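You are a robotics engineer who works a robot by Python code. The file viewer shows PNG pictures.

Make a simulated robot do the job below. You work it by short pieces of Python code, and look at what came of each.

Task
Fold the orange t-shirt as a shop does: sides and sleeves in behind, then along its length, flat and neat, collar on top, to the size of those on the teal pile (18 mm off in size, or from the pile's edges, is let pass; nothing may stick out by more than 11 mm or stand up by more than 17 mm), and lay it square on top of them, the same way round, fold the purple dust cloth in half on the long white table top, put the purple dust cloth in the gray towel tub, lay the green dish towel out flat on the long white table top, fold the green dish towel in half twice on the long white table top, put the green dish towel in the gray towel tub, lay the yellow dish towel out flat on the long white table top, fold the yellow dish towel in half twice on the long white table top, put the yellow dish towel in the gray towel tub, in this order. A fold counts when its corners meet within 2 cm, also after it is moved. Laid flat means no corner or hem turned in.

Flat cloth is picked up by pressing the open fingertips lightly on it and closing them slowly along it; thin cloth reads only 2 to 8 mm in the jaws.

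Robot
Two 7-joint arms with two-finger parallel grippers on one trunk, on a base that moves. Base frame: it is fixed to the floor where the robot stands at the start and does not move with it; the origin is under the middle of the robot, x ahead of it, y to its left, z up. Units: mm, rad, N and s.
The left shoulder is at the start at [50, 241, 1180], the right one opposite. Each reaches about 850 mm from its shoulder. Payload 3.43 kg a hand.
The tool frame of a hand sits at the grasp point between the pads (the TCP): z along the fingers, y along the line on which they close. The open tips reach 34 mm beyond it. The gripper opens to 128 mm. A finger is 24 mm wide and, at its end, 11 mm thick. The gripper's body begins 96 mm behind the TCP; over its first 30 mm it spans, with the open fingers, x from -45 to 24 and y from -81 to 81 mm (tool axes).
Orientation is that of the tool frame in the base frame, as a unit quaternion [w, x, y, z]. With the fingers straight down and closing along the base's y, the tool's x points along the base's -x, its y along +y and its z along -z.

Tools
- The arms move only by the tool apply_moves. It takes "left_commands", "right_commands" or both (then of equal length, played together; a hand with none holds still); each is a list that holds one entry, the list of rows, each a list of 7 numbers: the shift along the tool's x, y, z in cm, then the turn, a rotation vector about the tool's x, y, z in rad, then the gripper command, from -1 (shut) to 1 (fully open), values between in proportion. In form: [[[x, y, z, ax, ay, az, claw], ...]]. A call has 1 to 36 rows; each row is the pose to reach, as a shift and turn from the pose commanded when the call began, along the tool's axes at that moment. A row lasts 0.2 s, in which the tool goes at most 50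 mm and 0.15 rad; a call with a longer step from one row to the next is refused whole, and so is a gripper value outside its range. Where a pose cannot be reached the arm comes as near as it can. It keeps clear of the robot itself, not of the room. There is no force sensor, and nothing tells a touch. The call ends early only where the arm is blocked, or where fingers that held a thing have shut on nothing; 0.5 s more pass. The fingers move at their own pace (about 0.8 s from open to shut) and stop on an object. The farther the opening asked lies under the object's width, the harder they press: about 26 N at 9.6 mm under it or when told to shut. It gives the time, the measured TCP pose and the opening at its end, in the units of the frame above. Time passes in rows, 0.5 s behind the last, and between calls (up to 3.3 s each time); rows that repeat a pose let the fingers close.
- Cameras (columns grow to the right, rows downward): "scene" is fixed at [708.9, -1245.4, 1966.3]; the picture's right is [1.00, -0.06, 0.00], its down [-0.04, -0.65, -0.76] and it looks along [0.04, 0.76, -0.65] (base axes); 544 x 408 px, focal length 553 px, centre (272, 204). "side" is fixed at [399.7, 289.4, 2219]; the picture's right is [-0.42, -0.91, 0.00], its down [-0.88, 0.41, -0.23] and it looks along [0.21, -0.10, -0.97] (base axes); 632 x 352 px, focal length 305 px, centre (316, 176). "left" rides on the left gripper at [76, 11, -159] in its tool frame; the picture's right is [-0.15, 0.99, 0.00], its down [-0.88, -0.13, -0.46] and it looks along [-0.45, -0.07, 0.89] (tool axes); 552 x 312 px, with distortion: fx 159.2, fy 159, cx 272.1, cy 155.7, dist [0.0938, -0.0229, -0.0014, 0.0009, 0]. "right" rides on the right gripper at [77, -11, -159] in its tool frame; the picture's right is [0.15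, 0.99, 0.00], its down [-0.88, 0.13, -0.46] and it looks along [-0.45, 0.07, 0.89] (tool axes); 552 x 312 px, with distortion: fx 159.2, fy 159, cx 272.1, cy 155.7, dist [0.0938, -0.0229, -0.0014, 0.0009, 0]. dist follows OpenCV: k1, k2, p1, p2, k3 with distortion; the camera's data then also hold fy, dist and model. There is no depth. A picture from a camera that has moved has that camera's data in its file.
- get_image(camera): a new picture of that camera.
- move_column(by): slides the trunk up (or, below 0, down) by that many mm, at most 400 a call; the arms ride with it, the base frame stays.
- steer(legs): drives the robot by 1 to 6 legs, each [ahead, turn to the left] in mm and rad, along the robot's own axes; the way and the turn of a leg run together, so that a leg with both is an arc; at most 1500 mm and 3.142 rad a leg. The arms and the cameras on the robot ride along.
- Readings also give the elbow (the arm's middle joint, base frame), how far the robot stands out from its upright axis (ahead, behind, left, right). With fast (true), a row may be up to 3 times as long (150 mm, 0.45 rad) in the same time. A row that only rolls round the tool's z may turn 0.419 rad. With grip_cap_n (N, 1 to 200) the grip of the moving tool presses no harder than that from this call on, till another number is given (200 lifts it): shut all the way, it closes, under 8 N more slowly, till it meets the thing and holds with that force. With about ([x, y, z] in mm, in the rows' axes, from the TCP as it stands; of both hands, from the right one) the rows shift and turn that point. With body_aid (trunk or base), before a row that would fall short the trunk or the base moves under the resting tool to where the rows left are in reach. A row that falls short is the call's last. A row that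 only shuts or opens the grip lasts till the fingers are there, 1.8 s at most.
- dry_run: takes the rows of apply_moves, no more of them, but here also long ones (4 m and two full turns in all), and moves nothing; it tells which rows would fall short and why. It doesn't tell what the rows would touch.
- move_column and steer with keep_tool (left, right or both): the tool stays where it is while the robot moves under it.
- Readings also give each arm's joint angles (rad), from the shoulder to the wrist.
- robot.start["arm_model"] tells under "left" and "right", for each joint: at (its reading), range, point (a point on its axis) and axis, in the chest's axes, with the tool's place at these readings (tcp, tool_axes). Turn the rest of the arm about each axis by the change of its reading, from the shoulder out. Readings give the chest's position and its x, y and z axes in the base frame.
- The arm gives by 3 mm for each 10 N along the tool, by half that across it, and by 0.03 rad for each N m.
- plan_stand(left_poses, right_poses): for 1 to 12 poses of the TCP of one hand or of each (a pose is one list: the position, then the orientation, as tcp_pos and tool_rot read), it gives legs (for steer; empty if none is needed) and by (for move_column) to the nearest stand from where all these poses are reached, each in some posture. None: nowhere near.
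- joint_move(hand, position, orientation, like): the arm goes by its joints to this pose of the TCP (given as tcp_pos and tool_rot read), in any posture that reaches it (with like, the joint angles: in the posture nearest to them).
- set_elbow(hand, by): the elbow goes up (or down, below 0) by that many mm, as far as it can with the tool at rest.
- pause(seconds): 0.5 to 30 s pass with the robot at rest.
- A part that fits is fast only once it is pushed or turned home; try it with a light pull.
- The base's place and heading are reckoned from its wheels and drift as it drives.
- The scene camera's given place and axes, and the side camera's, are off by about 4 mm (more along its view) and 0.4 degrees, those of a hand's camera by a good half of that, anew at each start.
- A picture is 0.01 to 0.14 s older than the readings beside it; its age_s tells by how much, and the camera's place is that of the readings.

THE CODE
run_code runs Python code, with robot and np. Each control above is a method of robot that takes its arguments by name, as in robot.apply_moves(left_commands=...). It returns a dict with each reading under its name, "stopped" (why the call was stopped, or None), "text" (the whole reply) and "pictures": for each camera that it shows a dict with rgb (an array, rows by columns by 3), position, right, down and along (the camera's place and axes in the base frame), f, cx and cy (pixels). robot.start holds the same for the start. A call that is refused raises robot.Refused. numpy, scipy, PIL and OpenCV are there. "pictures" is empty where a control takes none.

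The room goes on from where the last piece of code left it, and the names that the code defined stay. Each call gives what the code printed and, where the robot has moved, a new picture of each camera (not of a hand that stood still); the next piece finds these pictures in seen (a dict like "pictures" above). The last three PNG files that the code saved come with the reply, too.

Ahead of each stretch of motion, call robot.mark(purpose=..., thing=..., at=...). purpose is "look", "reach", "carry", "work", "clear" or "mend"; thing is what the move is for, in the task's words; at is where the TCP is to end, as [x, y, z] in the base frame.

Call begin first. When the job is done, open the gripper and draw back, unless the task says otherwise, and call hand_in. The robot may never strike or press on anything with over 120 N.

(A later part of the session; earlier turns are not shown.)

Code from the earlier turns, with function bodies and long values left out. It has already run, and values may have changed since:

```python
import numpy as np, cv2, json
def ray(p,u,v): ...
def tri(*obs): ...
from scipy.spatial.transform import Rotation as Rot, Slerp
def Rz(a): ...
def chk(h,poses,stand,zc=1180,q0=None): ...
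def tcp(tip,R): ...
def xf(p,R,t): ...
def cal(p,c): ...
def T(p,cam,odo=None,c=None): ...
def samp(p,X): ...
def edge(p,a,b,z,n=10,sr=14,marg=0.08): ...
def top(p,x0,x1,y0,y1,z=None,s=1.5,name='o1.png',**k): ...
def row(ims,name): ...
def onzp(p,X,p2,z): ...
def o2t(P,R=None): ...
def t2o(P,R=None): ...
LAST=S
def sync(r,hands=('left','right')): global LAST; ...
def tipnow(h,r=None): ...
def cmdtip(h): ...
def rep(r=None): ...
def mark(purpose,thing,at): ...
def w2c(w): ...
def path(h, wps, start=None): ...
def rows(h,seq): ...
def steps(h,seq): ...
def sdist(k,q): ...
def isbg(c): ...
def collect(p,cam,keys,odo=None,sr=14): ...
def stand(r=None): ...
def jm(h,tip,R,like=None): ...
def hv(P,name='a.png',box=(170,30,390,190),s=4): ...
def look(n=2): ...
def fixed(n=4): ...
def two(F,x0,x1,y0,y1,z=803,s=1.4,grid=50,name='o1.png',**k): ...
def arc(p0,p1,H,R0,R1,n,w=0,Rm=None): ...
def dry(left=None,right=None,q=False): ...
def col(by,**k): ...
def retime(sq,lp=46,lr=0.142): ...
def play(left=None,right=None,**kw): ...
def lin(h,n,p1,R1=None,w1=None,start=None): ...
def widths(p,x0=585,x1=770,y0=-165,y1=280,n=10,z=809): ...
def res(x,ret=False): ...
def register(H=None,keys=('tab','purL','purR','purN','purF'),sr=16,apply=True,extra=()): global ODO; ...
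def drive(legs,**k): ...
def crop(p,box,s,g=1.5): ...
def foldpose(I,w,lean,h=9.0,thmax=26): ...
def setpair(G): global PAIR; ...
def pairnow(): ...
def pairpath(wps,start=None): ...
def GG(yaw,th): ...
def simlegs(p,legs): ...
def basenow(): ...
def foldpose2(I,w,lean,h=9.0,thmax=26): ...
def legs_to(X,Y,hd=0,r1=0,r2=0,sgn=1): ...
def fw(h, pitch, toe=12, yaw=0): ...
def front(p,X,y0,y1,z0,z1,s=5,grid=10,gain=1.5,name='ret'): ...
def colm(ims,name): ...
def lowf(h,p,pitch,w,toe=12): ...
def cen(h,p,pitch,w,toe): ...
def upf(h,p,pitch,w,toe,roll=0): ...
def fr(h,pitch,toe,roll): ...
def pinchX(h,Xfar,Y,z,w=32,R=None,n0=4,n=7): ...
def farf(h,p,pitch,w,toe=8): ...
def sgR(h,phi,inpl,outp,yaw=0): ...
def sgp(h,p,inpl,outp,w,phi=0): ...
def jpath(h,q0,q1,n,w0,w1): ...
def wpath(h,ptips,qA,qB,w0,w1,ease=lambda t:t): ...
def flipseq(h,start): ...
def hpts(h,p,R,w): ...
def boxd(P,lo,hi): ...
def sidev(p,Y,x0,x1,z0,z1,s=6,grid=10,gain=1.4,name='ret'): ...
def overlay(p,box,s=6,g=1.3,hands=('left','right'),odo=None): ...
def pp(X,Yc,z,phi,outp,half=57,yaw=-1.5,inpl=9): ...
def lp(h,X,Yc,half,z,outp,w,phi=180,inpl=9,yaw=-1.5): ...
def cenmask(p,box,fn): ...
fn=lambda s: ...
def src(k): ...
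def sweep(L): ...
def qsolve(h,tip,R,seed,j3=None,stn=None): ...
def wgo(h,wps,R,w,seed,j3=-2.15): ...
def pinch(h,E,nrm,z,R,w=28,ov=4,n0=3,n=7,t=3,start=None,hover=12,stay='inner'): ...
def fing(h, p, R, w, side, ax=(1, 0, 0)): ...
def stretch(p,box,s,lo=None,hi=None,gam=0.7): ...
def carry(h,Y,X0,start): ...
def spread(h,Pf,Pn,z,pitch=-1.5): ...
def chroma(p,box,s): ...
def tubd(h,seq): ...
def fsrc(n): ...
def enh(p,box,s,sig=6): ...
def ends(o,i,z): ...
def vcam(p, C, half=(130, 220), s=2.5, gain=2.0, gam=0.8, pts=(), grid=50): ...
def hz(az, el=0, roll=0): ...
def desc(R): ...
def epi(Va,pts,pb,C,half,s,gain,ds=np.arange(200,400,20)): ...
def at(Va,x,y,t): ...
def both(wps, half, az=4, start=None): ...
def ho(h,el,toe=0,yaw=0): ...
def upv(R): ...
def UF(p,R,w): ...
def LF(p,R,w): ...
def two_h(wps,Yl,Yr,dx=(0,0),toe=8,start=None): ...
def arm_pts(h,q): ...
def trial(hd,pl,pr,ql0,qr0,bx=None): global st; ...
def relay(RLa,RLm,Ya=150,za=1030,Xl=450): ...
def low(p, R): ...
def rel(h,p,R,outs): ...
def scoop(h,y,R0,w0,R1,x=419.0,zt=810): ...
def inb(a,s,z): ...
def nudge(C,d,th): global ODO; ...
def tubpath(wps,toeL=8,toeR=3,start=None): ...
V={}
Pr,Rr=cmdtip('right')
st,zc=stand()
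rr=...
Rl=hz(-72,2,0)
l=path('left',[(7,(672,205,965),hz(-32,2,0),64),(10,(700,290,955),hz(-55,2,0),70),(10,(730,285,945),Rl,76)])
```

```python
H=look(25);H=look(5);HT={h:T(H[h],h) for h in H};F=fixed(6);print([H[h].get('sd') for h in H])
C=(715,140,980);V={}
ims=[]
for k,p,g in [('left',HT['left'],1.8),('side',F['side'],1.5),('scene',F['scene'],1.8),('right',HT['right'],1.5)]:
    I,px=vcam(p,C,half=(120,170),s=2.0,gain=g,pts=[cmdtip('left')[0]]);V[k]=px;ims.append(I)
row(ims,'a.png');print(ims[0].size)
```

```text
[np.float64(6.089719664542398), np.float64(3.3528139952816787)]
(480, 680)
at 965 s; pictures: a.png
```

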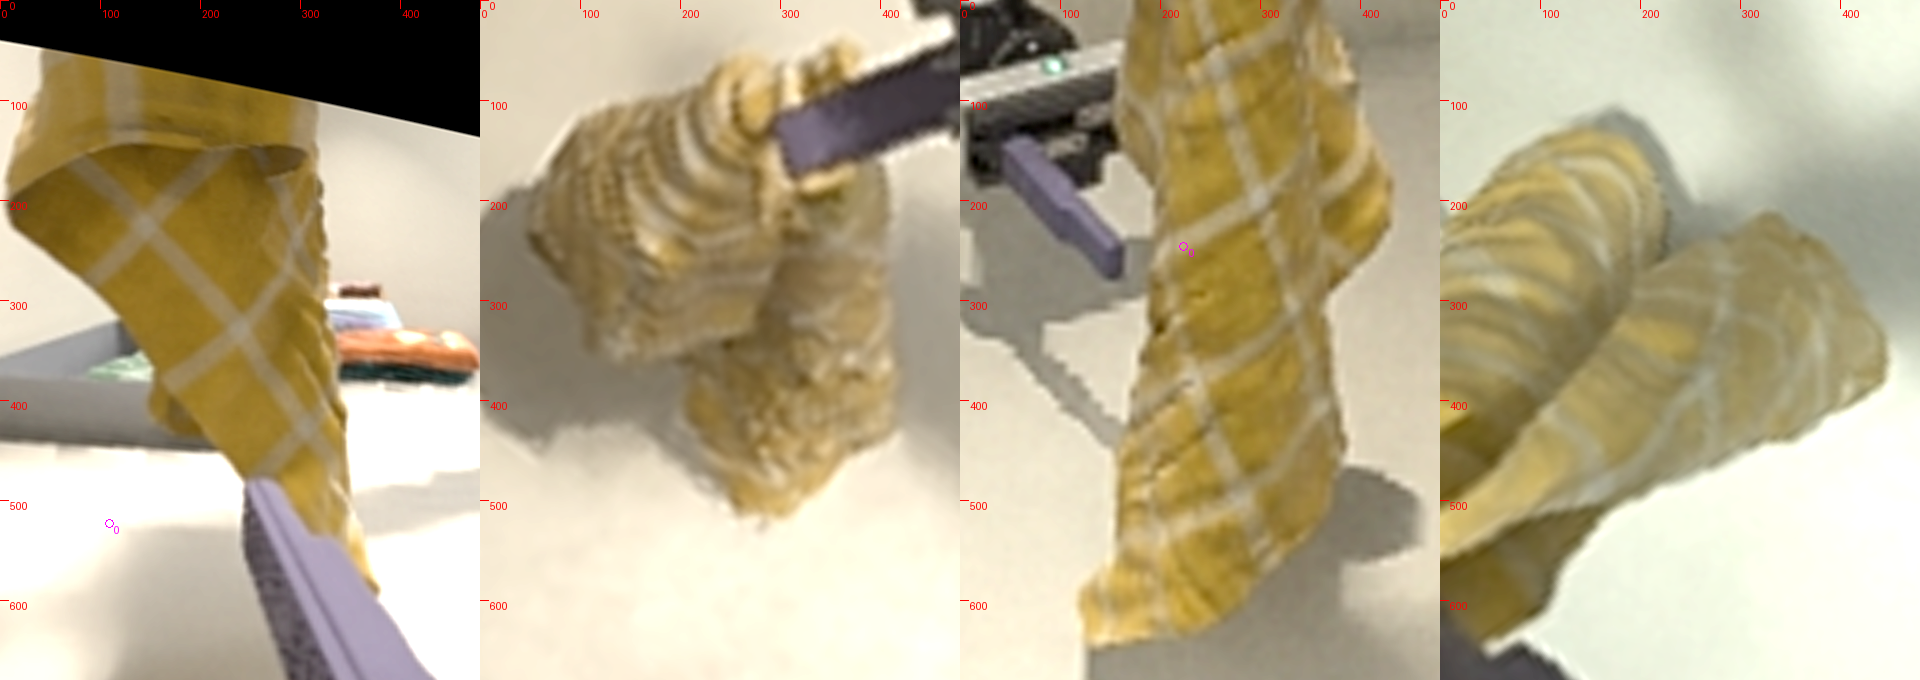

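```python
for n in ['pinch','scoop','rel','lin','ho','UF','LF','wpath','qsolve']:
    print(fsrc(n))
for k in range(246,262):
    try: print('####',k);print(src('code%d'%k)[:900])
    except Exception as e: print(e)
```

```text
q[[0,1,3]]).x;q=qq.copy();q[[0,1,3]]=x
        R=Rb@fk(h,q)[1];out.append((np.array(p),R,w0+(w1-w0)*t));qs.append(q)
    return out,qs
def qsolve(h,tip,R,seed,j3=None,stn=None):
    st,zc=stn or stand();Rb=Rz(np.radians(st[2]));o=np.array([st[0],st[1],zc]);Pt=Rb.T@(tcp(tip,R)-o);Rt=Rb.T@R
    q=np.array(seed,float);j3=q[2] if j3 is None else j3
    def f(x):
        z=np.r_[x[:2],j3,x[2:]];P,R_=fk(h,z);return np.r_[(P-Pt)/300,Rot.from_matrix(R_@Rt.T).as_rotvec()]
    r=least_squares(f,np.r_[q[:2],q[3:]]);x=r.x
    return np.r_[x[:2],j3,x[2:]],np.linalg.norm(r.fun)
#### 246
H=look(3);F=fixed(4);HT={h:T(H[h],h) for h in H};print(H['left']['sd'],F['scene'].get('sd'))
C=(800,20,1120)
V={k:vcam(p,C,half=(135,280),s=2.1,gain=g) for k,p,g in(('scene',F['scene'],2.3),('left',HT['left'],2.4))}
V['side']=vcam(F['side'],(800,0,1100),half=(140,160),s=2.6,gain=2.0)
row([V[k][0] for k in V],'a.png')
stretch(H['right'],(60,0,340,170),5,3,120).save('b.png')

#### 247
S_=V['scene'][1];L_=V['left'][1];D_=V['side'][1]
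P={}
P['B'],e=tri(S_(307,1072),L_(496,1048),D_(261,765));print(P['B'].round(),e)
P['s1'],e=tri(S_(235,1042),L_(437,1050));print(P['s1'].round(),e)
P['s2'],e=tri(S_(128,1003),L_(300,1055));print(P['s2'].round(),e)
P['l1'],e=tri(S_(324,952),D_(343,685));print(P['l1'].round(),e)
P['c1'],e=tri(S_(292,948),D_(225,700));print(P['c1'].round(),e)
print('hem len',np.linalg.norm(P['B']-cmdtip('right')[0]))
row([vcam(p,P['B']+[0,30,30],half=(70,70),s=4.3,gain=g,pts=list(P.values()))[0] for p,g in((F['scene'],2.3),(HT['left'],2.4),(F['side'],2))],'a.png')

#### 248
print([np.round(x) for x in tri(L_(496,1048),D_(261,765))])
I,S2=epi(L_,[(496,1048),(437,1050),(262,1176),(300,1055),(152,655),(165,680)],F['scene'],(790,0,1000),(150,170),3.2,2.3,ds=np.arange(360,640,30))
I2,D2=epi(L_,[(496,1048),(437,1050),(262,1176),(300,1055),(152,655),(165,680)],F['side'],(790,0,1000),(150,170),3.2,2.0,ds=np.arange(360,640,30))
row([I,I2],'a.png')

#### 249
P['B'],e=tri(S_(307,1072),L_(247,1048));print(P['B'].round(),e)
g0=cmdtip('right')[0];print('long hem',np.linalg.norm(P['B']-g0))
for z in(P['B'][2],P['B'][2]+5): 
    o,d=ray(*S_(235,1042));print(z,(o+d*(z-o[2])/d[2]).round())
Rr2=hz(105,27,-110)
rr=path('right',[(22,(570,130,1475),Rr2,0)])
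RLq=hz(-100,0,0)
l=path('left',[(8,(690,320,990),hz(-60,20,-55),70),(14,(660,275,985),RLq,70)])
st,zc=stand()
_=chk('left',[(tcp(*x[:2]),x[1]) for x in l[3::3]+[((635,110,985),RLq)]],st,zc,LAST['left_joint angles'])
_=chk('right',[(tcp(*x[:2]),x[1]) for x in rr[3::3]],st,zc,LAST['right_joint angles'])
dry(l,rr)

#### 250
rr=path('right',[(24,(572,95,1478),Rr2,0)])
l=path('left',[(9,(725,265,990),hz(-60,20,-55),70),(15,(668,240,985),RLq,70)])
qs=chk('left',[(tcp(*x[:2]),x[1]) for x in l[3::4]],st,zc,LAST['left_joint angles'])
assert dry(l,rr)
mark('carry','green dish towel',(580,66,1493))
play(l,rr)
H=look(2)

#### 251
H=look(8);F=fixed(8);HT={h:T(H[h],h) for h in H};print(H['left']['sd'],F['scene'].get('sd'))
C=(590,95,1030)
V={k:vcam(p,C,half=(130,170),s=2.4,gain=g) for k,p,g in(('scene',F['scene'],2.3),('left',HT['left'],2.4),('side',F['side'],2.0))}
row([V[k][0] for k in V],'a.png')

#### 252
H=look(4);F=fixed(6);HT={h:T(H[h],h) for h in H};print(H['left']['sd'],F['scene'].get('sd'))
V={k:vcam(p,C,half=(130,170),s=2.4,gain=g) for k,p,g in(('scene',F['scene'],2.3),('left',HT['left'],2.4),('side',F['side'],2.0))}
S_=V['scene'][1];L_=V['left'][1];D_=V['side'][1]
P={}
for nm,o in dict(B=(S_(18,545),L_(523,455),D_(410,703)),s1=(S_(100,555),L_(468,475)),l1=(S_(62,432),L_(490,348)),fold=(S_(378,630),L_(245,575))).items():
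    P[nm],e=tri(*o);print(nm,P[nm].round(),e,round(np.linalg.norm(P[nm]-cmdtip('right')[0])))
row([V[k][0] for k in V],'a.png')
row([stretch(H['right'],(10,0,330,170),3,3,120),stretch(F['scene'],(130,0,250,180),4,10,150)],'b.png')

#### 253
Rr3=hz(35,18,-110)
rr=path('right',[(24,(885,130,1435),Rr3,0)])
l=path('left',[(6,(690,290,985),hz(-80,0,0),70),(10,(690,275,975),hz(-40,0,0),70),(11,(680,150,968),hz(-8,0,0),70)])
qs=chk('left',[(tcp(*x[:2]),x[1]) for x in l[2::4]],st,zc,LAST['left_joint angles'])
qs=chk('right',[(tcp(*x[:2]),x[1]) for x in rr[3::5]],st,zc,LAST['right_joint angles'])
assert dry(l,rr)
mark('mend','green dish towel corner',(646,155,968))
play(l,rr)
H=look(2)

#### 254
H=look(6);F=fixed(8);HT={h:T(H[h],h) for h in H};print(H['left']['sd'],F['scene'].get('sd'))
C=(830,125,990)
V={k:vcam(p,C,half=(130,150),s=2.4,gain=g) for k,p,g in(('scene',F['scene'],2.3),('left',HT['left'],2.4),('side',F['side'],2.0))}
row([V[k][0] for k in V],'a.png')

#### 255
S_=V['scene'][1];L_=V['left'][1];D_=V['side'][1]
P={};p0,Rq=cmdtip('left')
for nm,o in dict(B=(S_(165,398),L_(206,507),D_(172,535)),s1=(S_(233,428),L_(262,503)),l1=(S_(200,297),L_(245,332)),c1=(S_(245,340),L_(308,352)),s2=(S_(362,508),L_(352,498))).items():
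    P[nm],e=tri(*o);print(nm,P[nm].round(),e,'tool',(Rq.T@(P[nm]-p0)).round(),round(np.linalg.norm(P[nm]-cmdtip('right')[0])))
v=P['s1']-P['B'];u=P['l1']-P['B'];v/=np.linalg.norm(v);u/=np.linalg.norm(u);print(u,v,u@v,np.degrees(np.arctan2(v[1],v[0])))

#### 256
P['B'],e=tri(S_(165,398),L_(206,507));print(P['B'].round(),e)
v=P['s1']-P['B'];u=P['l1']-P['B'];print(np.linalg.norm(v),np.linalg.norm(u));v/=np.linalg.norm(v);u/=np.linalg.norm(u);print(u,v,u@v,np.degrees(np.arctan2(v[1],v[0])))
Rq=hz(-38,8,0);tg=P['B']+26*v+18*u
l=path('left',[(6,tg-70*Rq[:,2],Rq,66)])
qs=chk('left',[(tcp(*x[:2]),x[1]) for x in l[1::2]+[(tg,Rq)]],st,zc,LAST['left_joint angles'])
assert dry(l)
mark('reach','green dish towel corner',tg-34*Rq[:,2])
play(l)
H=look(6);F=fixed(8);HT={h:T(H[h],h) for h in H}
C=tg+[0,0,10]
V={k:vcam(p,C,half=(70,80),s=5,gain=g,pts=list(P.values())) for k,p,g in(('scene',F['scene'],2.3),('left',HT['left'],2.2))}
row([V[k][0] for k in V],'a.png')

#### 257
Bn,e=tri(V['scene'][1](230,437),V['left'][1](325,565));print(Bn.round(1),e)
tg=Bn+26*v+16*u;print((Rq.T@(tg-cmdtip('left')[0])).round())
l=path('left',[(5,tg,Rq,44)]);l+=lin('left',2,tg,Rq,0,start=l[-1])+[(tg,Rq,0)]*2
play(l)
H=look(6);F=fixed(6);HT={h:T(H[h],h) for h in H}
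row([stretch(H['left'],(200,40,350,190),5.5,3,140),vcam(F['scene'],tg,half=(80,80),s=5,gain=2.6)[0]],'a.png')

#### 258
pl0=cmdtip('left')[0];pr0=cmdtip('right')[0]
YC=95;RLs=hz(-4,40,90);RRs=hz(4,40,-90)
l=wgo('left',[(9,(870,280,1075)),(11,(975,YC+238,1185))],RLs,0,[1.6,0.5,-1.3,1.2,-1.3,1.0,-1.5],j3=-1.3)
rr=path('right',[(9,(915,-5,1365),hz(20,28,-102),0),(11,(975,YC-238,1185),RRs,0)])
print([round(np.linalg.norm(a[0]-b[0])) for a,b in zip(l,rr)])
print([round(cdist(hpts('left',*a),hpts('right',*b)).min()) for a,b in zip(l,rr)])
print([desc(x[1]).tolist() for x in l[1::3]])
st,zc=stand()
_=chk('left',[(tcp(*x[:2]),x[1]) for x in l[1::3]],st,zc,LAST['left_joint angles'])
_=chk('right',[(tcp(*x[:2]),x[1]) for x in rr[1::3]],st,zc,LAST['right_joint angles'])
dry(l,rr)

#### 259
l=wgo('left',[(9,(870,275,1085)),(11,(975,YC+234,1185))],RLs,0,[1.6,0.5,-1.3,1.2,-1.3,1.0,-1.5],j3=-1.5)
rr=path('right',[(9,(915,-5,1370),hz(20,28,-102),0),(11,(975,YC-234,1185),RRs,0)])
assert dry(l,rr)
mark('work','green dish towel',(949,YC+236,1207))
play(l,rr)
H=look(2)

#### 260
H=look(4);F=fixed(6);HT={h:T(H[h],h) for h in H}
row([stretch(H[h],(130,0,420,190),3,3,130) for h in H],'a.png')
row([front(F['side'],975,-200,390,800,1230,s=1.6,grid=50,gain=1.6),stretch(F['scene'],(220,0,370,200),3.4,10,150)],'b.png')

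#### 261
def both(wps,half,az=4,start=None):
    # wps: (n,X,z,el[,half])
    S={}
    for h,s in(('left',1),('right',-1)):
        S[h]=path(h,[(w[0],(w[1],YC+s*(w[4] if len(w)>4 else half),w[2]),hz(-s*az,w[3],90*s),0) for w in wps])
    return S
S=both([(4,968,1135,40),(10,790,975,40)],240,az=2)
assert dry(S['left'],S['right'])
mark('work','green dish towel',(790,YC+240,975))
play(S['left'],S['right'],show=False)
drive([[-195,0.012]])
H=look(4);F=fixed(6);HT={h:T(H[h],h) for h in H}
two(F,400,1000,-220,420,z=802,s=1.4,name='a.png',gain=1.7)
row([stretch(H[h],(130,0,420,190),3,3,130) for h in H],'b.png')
at 965 s; pictures: none, as the robot has not moved
```

```python
for n in ['pinch','scoop','rel']:
    print(fsrc(n))
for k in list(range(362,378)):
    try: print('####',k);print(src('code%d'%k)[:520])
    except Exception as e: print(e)
```

```text
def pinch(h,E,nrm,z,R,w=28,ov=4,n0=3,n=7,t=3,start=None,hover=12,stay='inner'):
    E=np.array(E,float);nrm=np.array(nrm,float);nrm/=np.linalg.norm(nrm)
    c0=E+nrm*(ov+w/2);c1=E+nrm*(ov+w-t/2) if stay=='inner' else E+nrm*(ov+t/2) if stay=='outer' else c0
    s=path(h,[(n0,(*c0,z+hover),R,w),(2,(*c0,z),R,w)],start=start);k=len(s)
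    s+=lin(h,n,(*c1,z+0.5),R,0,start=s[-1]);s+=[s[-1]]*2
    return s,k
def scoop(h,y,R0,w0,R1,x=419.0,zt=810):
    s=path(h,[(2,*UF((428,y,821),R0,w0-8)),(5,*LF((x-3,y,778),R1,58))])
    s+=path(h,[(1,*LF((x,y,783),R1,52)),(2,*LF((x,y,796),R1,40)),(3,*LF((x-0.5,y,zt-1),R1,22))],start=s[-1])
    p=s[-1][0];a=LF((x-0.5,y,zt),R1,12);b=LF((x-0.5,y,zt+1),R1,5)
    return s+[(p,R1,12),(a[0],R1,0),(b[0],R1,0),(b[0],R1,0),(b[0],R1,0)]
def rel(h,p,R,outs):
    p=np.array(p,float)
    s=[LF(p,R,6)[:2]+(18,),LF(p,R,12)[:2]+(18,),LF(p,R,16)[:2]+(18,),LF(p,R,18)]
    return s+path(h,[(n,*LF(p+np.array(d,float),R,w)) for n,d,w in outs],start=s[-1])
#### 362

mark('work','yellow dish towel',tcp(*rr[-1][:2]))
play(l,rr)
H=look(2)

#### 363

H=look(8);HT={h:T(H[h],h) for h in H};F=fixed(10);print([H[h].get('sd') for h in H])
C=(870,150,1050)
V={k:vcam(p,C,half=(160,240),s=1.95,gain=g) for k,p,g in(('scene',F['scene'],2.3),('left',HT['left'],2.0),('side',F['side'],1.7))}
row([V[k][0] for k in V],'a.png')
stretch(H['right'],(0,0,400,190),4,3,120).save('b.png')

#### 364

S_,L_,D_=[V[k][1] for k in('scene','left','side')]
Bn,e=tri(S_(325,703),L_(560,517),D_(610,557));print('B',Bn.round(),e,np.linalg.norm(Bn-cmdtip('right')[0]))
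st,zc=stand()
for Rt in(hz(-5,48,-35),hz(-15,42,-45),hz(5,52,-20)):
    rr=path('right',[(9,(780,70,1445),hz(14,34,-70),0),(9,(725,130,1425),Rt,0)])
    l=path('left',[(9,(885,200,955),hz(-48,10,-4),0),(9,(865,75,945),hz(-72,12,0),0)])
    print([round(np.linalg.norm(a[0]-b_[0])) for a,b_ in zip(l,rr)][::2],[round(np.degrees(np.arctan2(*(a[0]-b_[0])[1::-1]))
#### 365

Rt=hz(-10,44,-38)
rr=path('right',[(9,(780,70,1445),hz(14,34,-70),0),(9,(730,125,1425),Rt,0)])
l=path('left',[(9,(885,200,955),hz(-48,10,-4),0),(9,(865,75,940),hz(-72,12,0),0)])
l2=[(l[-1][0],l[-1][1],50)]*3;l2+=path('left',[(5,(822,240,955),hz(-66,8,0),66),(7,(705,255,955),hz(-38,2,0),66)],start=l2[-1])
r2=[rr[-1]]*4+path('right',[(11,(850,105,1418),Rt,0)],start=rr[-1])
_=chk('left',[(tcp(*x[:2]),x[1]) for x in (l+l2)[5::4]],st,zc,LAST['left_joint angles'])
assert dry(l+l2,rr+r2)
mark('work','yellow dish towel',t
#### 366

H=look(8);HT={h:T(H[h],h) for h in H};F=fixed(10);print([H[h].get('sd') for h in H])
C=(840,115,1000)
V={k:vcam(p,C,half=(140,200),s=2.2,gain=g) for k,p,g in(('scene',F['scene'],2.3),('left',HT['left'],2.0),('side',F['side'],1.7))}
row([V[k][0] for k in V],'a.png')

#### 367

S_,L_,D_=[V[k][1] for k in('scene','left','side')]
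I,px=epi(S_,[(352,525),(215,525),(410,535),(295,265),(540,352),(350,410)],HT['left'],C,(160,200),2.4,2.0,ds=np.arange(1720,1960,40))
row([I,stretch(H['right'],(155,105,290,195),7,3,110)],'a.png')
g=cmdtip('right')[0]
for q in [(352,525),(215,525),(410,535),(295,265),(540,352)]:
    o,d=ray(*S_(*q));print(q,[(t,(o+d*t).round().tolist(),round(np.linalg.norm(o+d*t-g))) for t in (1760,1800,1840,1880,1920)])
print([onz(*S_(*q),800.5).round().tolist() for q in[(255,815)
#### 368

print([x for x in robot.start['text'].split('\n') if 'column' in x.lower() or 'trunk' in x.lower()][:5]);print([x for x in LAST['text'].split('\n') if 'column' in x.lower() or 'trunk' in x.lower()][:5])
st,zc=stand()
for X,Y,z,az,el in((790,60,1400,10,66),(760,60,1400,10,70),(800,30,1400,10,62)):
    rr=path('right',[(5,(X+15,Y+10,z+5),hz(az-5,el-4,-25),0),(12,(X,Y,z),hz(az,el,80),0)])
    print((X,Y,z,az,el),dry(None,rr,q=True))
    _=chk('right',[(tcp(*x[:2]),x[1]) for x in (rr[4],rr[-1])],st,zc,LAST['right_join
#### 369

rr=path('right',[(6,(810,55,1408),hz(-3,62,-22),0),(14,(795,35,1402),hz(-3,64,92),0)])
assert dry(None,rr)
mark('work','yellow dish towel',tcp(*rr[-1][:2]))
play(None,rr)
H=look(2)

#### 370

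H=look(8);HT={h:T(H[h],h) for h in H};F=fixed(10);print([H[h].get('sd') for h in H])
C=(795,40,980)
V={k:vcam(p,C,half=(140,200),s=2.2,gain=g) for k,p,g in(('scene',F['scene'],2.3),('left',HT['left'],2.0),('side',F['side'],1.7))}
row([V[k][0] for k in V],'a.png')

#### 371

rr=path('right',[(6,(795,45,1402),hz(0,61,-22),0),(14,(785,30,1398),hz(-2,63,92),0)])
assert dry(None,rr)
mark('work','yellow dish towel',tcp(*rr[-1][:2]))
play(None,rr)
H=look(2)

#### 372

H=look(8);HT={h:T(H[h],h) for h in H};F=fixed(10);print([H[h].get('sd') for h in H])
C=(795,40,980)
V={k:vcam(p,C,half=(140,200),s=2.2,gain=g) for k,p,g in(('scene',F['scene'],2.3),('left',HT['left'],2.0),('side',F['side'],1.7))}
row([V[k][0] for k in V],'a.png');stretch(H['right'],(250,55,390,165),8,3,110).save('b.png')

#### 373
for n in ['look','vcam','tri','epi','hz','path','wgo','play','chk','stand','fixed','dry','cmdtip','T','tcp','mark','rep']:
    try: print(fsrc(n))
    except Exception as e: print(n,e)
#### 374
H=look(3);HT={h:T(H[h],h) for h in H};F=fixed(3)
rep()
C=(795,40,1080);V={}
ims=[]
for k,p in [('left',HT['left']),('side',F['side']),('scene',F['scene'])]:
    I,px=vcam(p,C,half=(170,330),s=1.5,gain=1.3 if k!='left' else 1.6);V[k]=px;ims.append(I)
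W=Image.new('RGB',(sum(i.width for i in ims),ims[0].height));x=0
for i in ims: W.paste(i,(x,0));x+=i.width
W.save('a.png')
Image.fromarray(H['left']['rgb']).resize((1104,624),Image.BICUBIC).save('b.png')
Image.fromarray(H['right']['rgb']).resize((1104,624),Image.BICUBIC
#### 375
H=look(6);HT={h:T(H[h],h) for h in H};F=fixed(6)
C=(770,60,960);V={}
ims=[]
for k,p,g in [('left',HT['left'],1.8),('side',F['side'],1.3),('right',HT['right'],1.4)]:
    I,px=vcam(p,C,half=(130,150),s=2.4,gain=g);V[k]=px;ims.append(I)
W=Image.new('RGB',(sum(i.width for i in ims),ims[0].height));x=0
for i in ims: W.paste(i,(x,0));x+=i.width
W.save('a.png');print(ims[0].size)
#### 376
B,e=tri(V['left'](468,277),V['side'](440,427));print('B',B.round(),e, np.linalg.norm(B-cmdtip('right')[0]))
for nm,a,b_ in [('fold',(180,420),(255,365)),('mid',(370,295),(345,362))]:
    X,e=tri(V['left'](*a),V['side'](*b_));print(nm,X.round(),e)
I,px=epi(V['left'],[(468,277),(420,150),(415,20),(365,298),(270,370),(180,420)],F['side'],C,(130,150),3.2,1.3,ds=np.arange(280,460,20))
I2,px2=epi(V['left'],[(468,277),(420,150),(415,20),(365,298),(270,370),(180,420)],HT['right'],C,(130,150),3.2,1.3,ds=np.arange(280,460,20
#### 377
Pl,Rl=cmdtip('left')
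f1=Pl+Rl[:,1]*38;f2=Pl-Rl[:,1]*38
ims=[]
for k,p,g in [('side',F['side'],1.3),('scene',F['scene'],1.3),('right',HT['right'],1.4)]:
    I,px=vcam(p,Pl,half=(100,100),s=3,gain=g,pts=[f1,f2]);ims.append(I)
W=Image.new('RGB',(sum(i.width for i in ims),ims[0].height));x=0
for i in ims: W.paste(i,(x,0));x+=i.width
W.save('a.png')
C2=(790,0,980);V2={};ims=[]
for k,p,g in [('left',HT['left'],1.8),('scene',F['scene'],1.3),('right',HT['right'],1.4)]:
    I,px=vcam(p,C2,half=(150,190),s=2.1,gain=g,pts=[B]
at 965 s; pictures: none, as the robot has not moved
```

```python
st,zc=stand()
rr=path('right',[(7,(740,110,1385),hz(72,52,25),0),(7,(790,90,1405),hz(52,42,-25),0),(6,(825,85,1425),hz(40,31,-70),0),(7,(850,90,1438),hz(33,21,-110),0)])
_=chk('right',[(tcp(*x[:2]),x[1]) for x in rr[2::3]],st,zc,LAST['right_joint angles'])
Rl=hz(-38,4,0)
l=path('left',[(10,(735,320,950),hz(-62,3,0),74),(17,(730,250,955),Rl,70)])
_=chk('left',[(tcp(*x[:2]),x[1]) for x in l[2::6]],st,zc,LAST['left_joint angles'])
print(dry(l,rr),np.degrees(Rot.from_matrix(cmdtip('right')[1].T@rr[-1][1]).magnitude()))
```

```text
right [ 706.  105. 1403.] err 0.0 0.0 q [ 2.21  0.3  -1.34  0.79 -0.89  1.83  0.38] elb [ 505. -148. 1398.]
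right [ 727.   94. 1410.] err 0.0 0.0 q [ 2.22  0.34 -1.34  0.84 -0.96  1.75  0.08] elb [ 502. -161. 1397.]
right [ 745.   84. 1416.] err 0.0 0.0 q [ 2.22  0.39 -1.33  0.9  -1.04  1.66 -0.16] elb [ 498. -174. 1394.]
right [ 763.   75. 1423.] err 0.0 0.0 q [ 2.21  0.44 -1.31  0.99 -1.12  1.56 -0.39] elb [ 495. -190. 1388.]
right [ 780.   69. 1431.] err 0.0 0.0 q [ 2.19  0.5  -1.29  1.08 -1.21  1.45 -0.64] elb [ 493. -206. 1380.]
right [ 794.   67. 1439.] err 0.0 0.0 q [ 2.17  0.54 -1.29  1.18 -1.31  1.33 -0.9 ] elb [ 491. -217. 1374.]
right [ 806.   67. 1444.] err 0.0 0.0 q [ 2.15  0.57 -1.28  1.27 -1.41  1.22 -1.15] elb [ 490. -227. 1365.]
right [ 818.   71. 1449.] err 0.0 0.0 q [ 2.13  0.6  -1.3   1.36 -1.53  1.12 -1.41] elb [ 490. -233. 1360.]
right [ 823.   73. 1450.] err 0.0 0.0 q [ 2.12  0.61 -1.3   1.4  -1.59  1.05 -1.54] elb [ 490. -237. 1355.]
left [720. 325. 947.] err 0.0 0.0 q [ 0.22  0.66 -0.3   1.51 -0.91  1.03 -1.56] elb [345. 594. 975.]
left [720. 349. 951.] err 0.0 0.0 q [ 0.11  0.71 -0.22  1.62 -0.91  0.9  -1.54] elb [317. 608. 979.]
left [714. 333. 954.] err 0.0 0.0 q [-0.01  0.72 -0.23  1.81 -1.    0.61 -1.45] elb [288. 610. 977.]
left [707. 293. 956.] err 0.1 0.0 q [ 0.01  0.82 -0.51  2.01 -1.26  0.1  -1.18] elb [292. 630. 996.]
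left [703. 271. 957.] err 0.0 0.0 q [ 0.28  0.95 -0.95  2.08 -1.02 -0.31 -1.33] elb [ 338.  650. 1030.]
left steps (np.float64(7.0), 0.033) right steps (np.float64(8.4), 0.128) every row is in reach
True 146.45240535181085
at 965 s; pictures: scene, side
```

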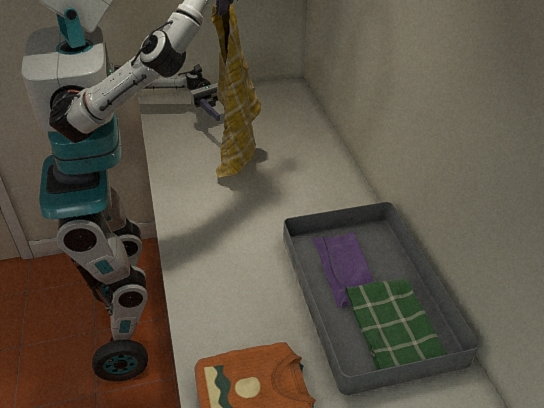

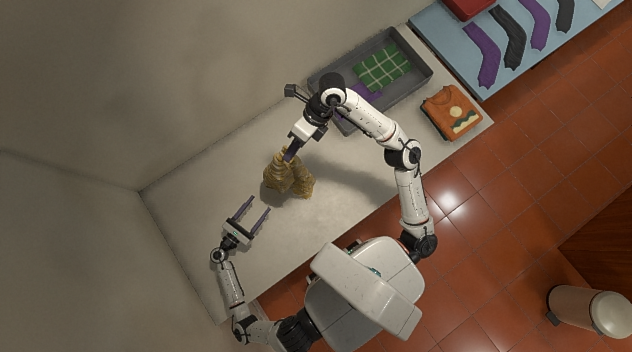

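```python
rr=path('right',[(8,(720,110,1374),hz(80,57,25),0),(7,(750,90,1376),hz(66,59,-28),0),(9,(780,70,1378),hz(50,59,-85),0)])
_=chk('right',[(tcp(*x[:2]),x[1]) for x in rr[2::4]],st,zc,LAST['right_joint angles'])
Rl=hz(-50,4,0)
l=path('left',[(10,(735,310,940),hz(-64,3,0),78),(14,(745,280,930),Rl,80)])
assert dry(l,rr)
mark('mend','yellow dish towel',tcp(*rr[-1][:2]))
play(l,rr)
```

```text
right [ 700.  106. 1401.] err 0.0 0.0 q [ 2.21  0.28 -1.35  0.78 -0.87  1.86  0.39] elb [ 506. -144. 1398.]
right [ 714.   95. 1402.] err 0.0 0.0 q [ 2.22  0.3  -1.35  0.78 -0.94  1.84 -0.03] elb [ 504. -148. 1400.]
right [ 728.   84. 1404.] err 0.0 0.0 q [ 2.24  0.29 -1.37  0.75 -1.    1.84 -0.47] elb [ 502. -144. 1404.]
right [ 743.   74. 1405.] err 0.0 0.0 q [ 2.25  0.3  -1.38  0.75 -1.06  1.81 -0.9 ] elb [ 500. -147. 1405.]
right [ 758.   64. 1407.] err 0.0 0.0 q [ 2.26  0.28 -1.4   0.72 -1.13  1.8  -1.36] elb [ 498. -142. 1409.]
right [ 768.   57. 1407.] err 0.0 0.0 q [ 2.27  0.3  -1.41  0.76 -1.16  1.76 -1.67] elb [ 496. -147. 1409.]
left steps (np.float64(3.7), 0.023) right steps (np.float64(4.8), 0.114) every row is in reach
t 970.1 stopped None | base [214. 168.] -0.4 chest z 1213.0
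  left tip [745.1 279.2 930.1] err [ 0.1 -0.8  0.1] w 78.6 q [ 0.    0.65 -0.32  1.81 -1.11  0.47 -1.43] elb [291. 593. 963.]
  right tip [ 780.3   69.9 1377.4] err [ 0.3 -0.1 -0.6] w 1.9 q [ 2.21  0.29 -1.25  0.77 -1.31  1.81 -1.66] elb [ 506. -146. 1397.]
at 970 s; pictures: scene, right, left, side
```

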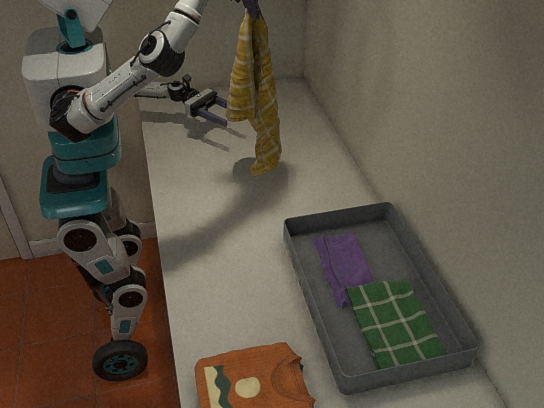

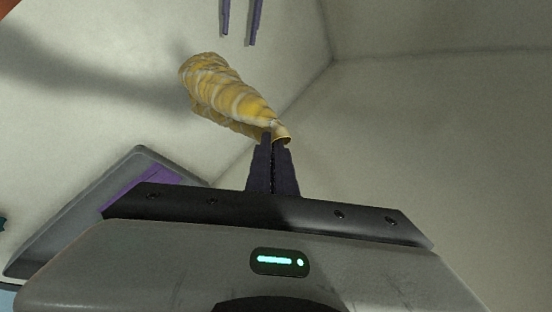

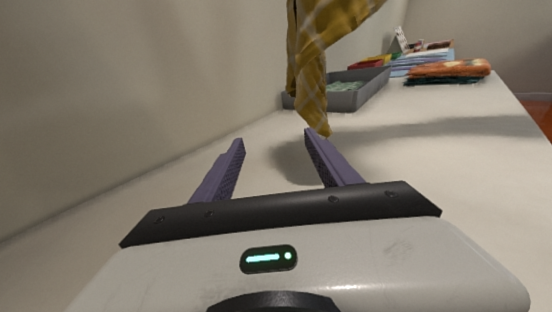

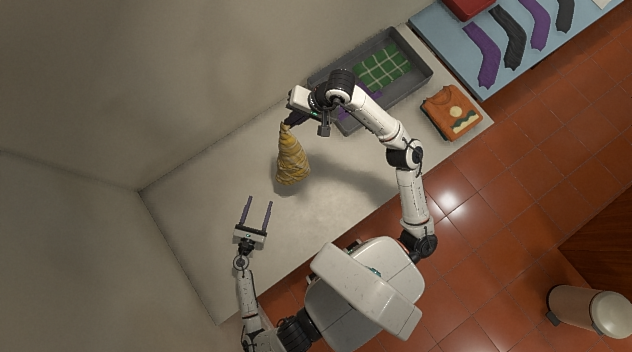

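```python
H=look(25);H=look(5);HT={h:T(H[h],h) for h in H};F=fixed(6);print([H[h].get('sd') for h in H])
C=(780,75,1000);V={}
ims=[]
for k,p,g in [('left',HT['left'],1.8),('side',F['side'],1.5),('scene',F['scene'],1.8),('right',HT['right'],1.5)]:
    I,px=vcam(p,C,half=(130,190),s=1.85,gain=g,pts=[cmdtip('left')[0]]);V[k]=px;ims.append(I)
row(ims,'a.png');print(ims[0].size)
row([stretch(H['right'],(150,50,300,160),7,5,150,gam=0.7),vcam(F['scene'],(780,70,1250),half=(100,160),s=2.4,gain=1.8)[0]],'b.png')
```

```text
[np.float64(3.3108631999718887), np.float64(3.599911304923944)]
(482, 704)
at 973 s; pictures: a.png, b.png
```

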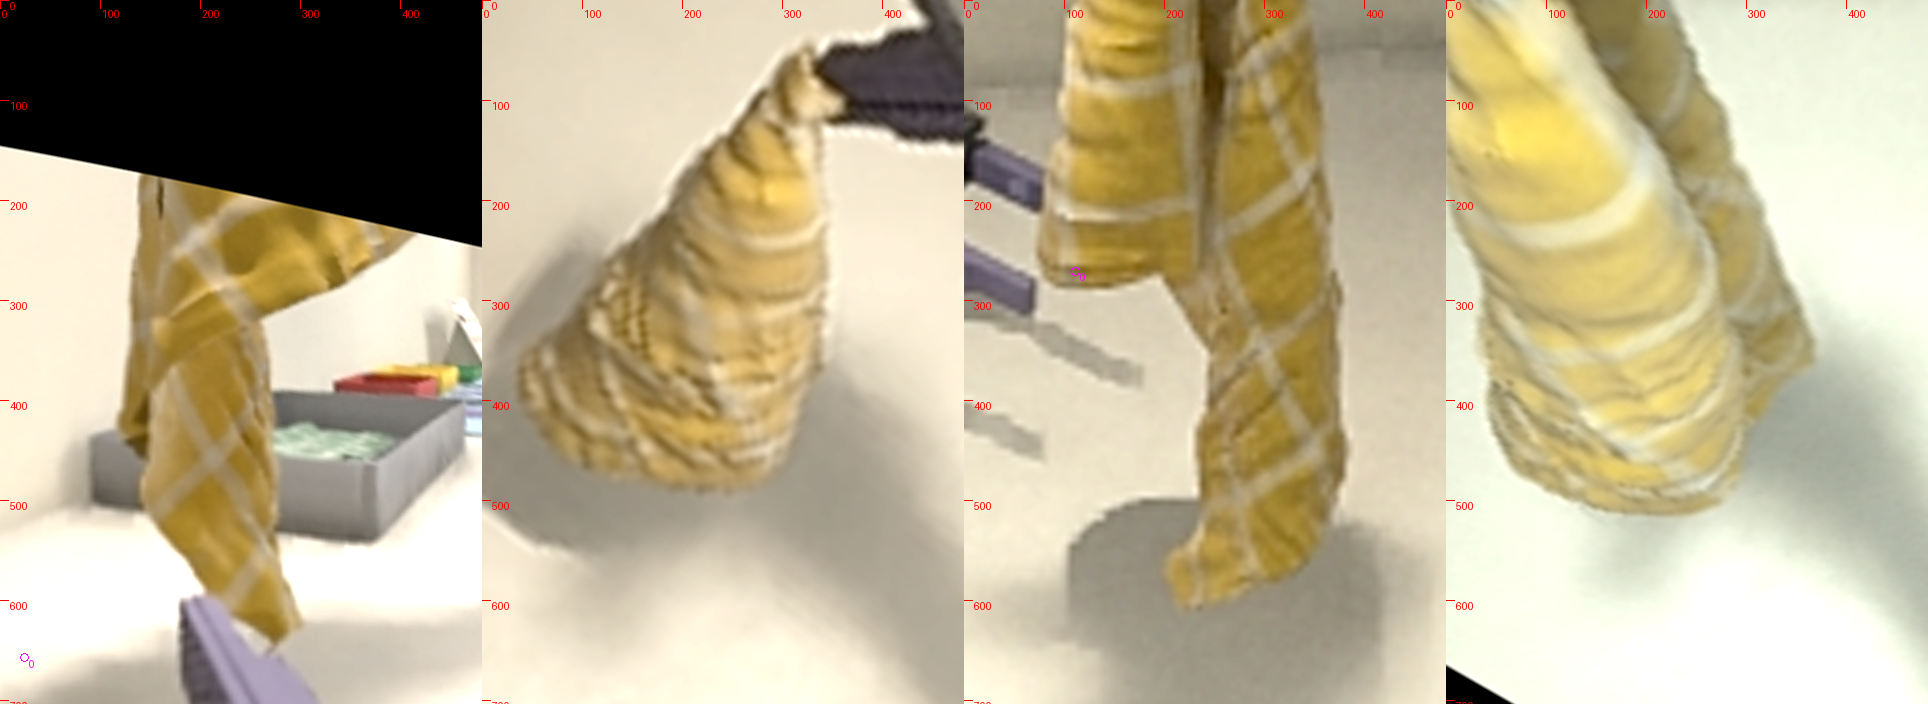

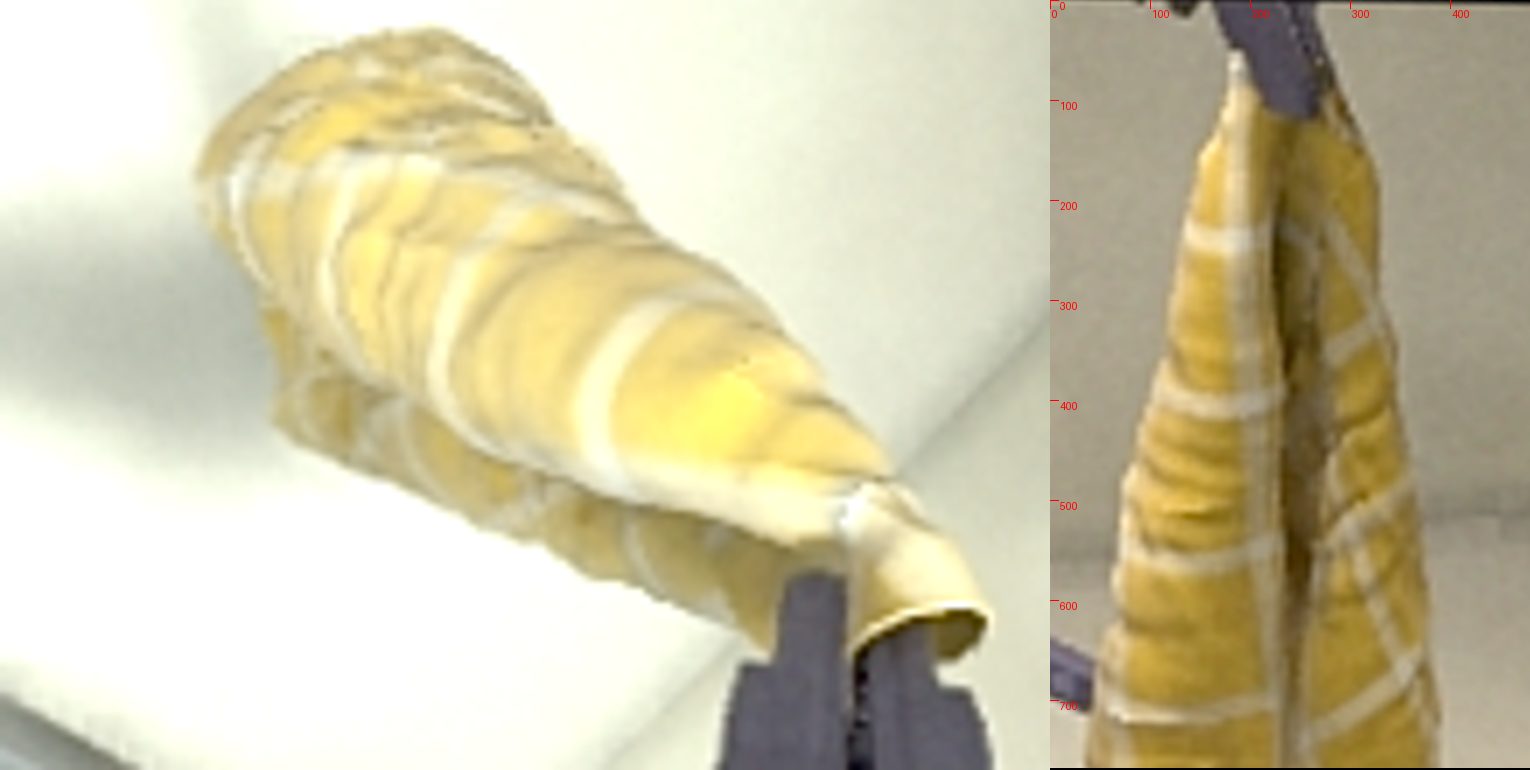

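```python
rr=path('right',[(9,(772,75,1378),hz(56,60,-148),0)])
_=chk('right',[(tcp(*x[:2]),x[1]) for x in rr[4::4]],st,zc,LAST['right_joint angles'])
assert dry(None,rr)
mark('mend','yellow dish towel',tcp(*rr[-1][:2]))
play(None,rr)
```

```text
right [ 765.   59. 1407.] err 0.0 0.0 q [ 2.2   0.28 -1.24  0.73 -1.29  1.83 -2.37] elb [ 507. -142. 1398.]
right [ 762.   61. 1407.] err 0.1 0.0 q [ 2.21  0.26 -1.24  0.69 -1.28  1.86 -2.88] elb [ 507. -135. 1400.]
right steps (np.float64(1.2), 0.198) every row is in reach
t 975.1 stopped None | base [214. 168.] -0.4 chest z 1213.0
  left tip [745.  279.2 930.1] err [-0.  -0.8  0.1] w 78.6 q [ 0.    0.65 -0.32  1.81 -1.11  0.48 -1.43] elb [291. 593. 963.]
  right tip [ 772.    74.9 1377.8] err [-0.  -0.1 -0.2] w 1.9 q [ 2.19  0.26 -1.18  0.71 -1.34  1.87 -2.87] elb [ 511. -136. 1396.]
at 975 s; pictures: scene, right, side
```

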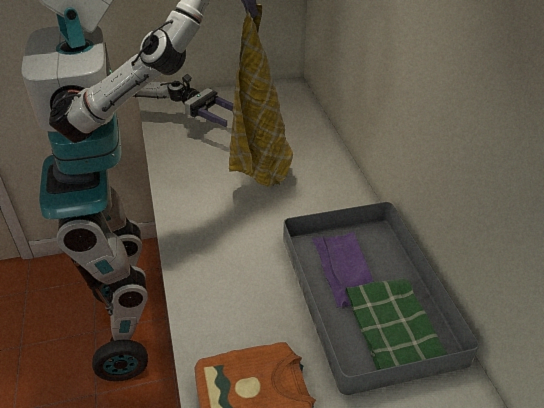

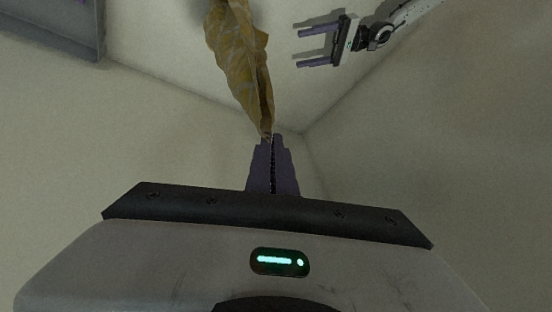

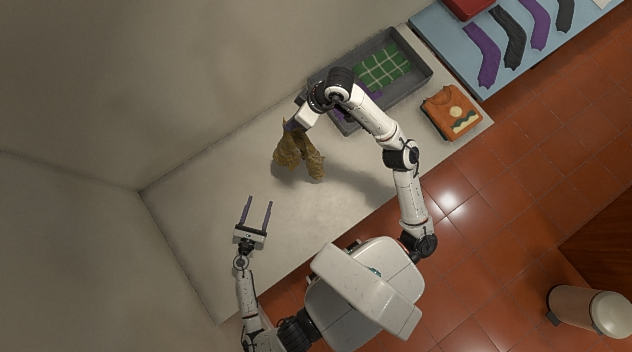

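```python
H=look(25);H=look(5);HT={h:T(H[h],h) for h in H};F=fixed(6);print([H[h].get('sd') for h in H])
C=(780,75,1000);V={}
ims=[]
for k,p,g in [('left',HT['left'],1.8),('side',F['side'],1.5),('scene',F['scene'],1.8),('right',HT['right'],1.5)]:
    I,px=vcam(p,C,half=(130,190),s=1.85,gain=g,pts=[cmdtip('left')[0]]);V[k]=px;ims.append(I)
row(ims,'a.png');print(ims[0].size)
row([stretch(H['right'],(170,10,320,160),5.5,5,150,gam=0.7),vcam(F['scene'],(780,70,1250),half=(100,160),s=2.4,gain=1.8)[0]],'b.png')
```

```text
[np.float64(4.226039161189473), np.float64(4.142597768093621)]
(482, 704)
at 983 s; pictures: a.png, b.png
```

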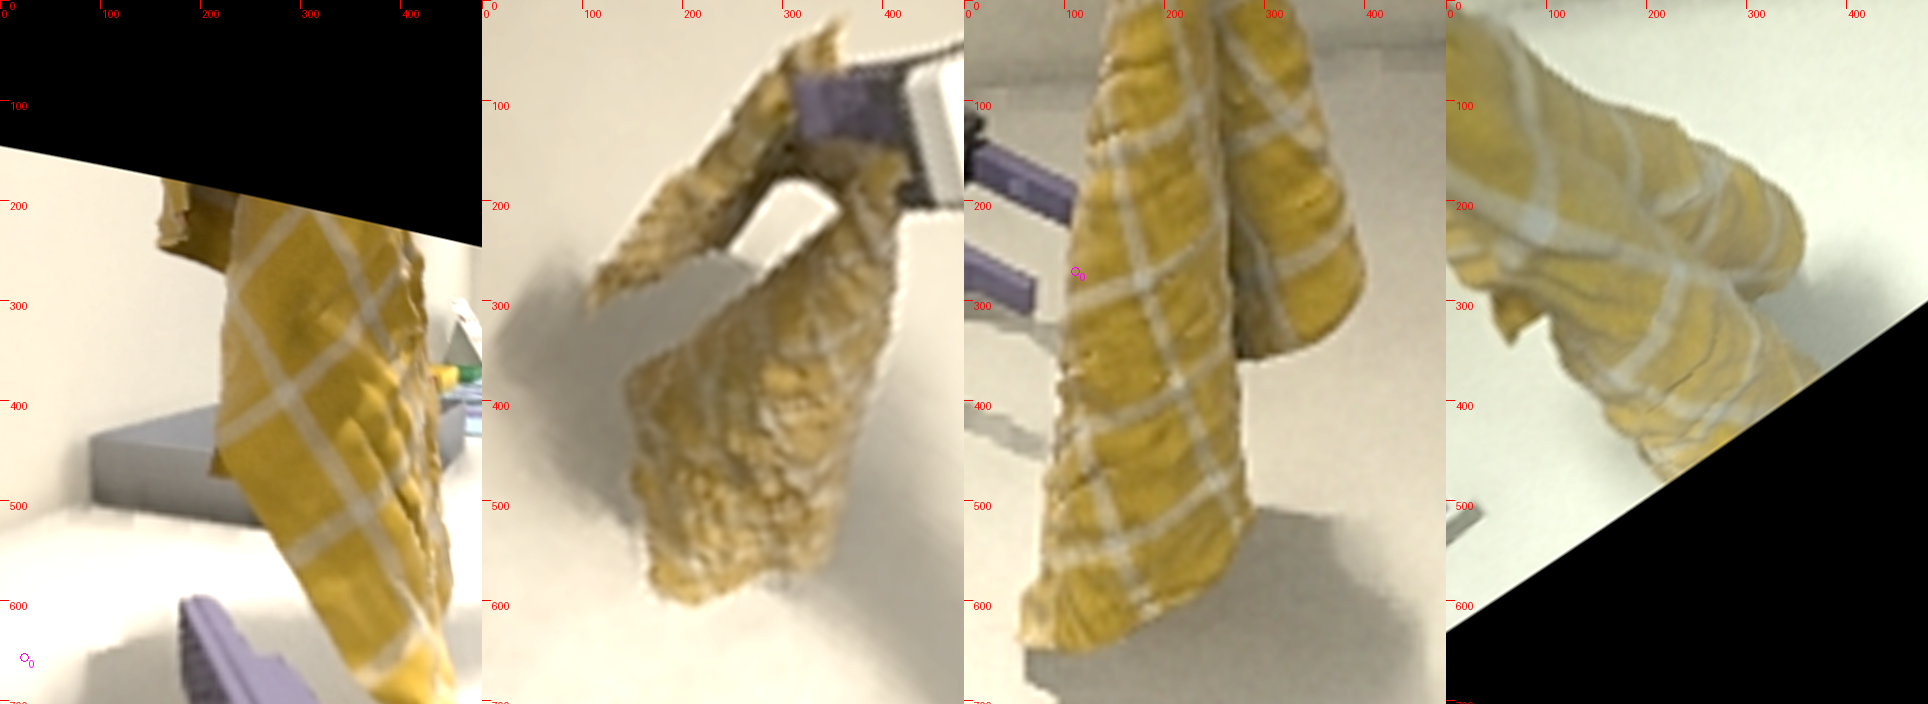

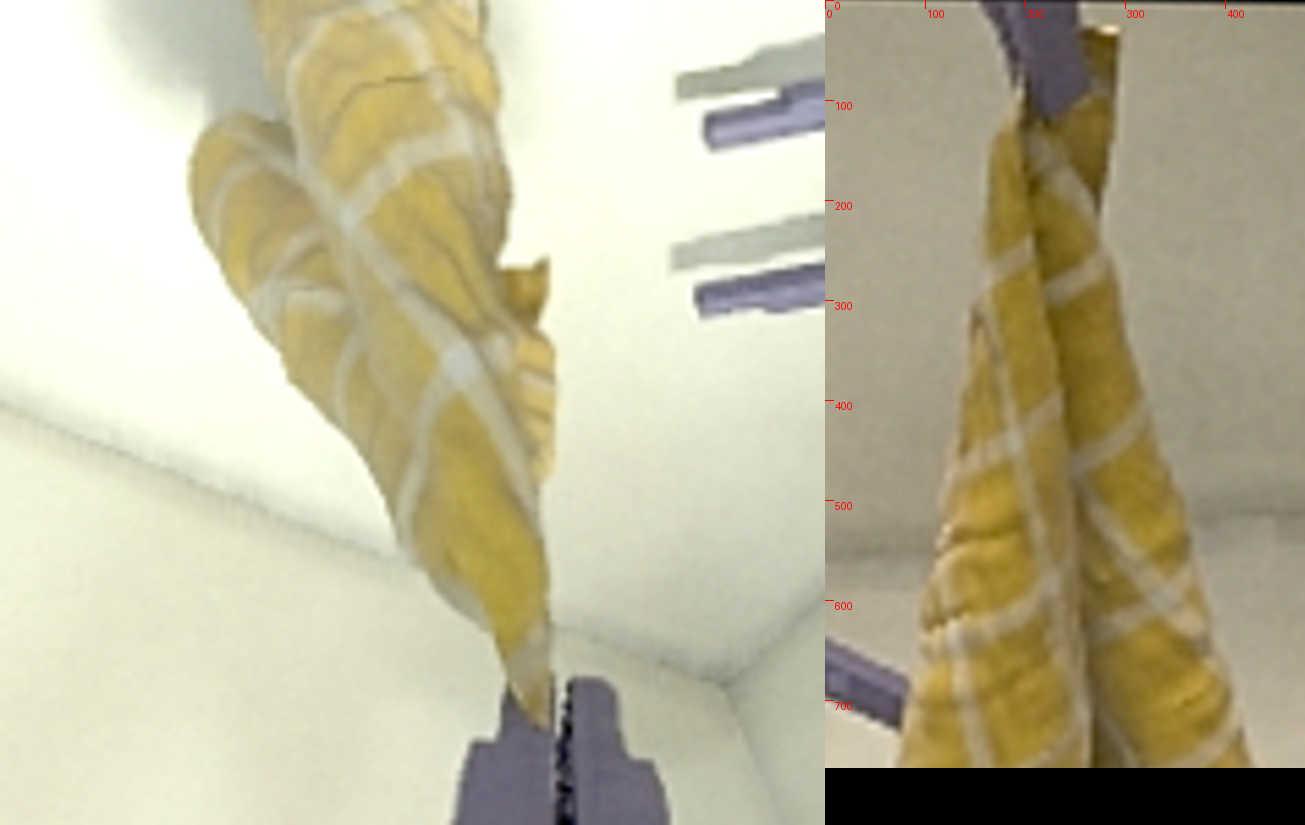

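```python
H=look(10);HT={h:T(H[h],h) for h in H};F=fixed(10);print([H[h].get('sd') for h in H])
Dq,e=tri(V['left'](160,248),V['side'](110+13,305+13));print(Dq.round(),e,np.linalg.norm(Dq-cmdtip('right')[0]))
C=Dq+[0,-20,10];V={}
ims=[]
for k,p,g in [('left',HT['left'],2.0),('side',F['side'],1.5),('right',HT['right'],1.9)]:
    I,px=vcam(p,C,half=(90,100),s=3.5,gain=g,pts=[Dq]);V[k]=px;ims.append(I)
row(ims,'a.png');print(ims[0].size)
```

```text
[np.float64(6.217868143694712), np.float64(6.182989587559383)]
[ 785.  143. 1050.] [2.7, 2.7] 335.7375573465379
(630, 700)
at 983 s; pictures: a.png
```

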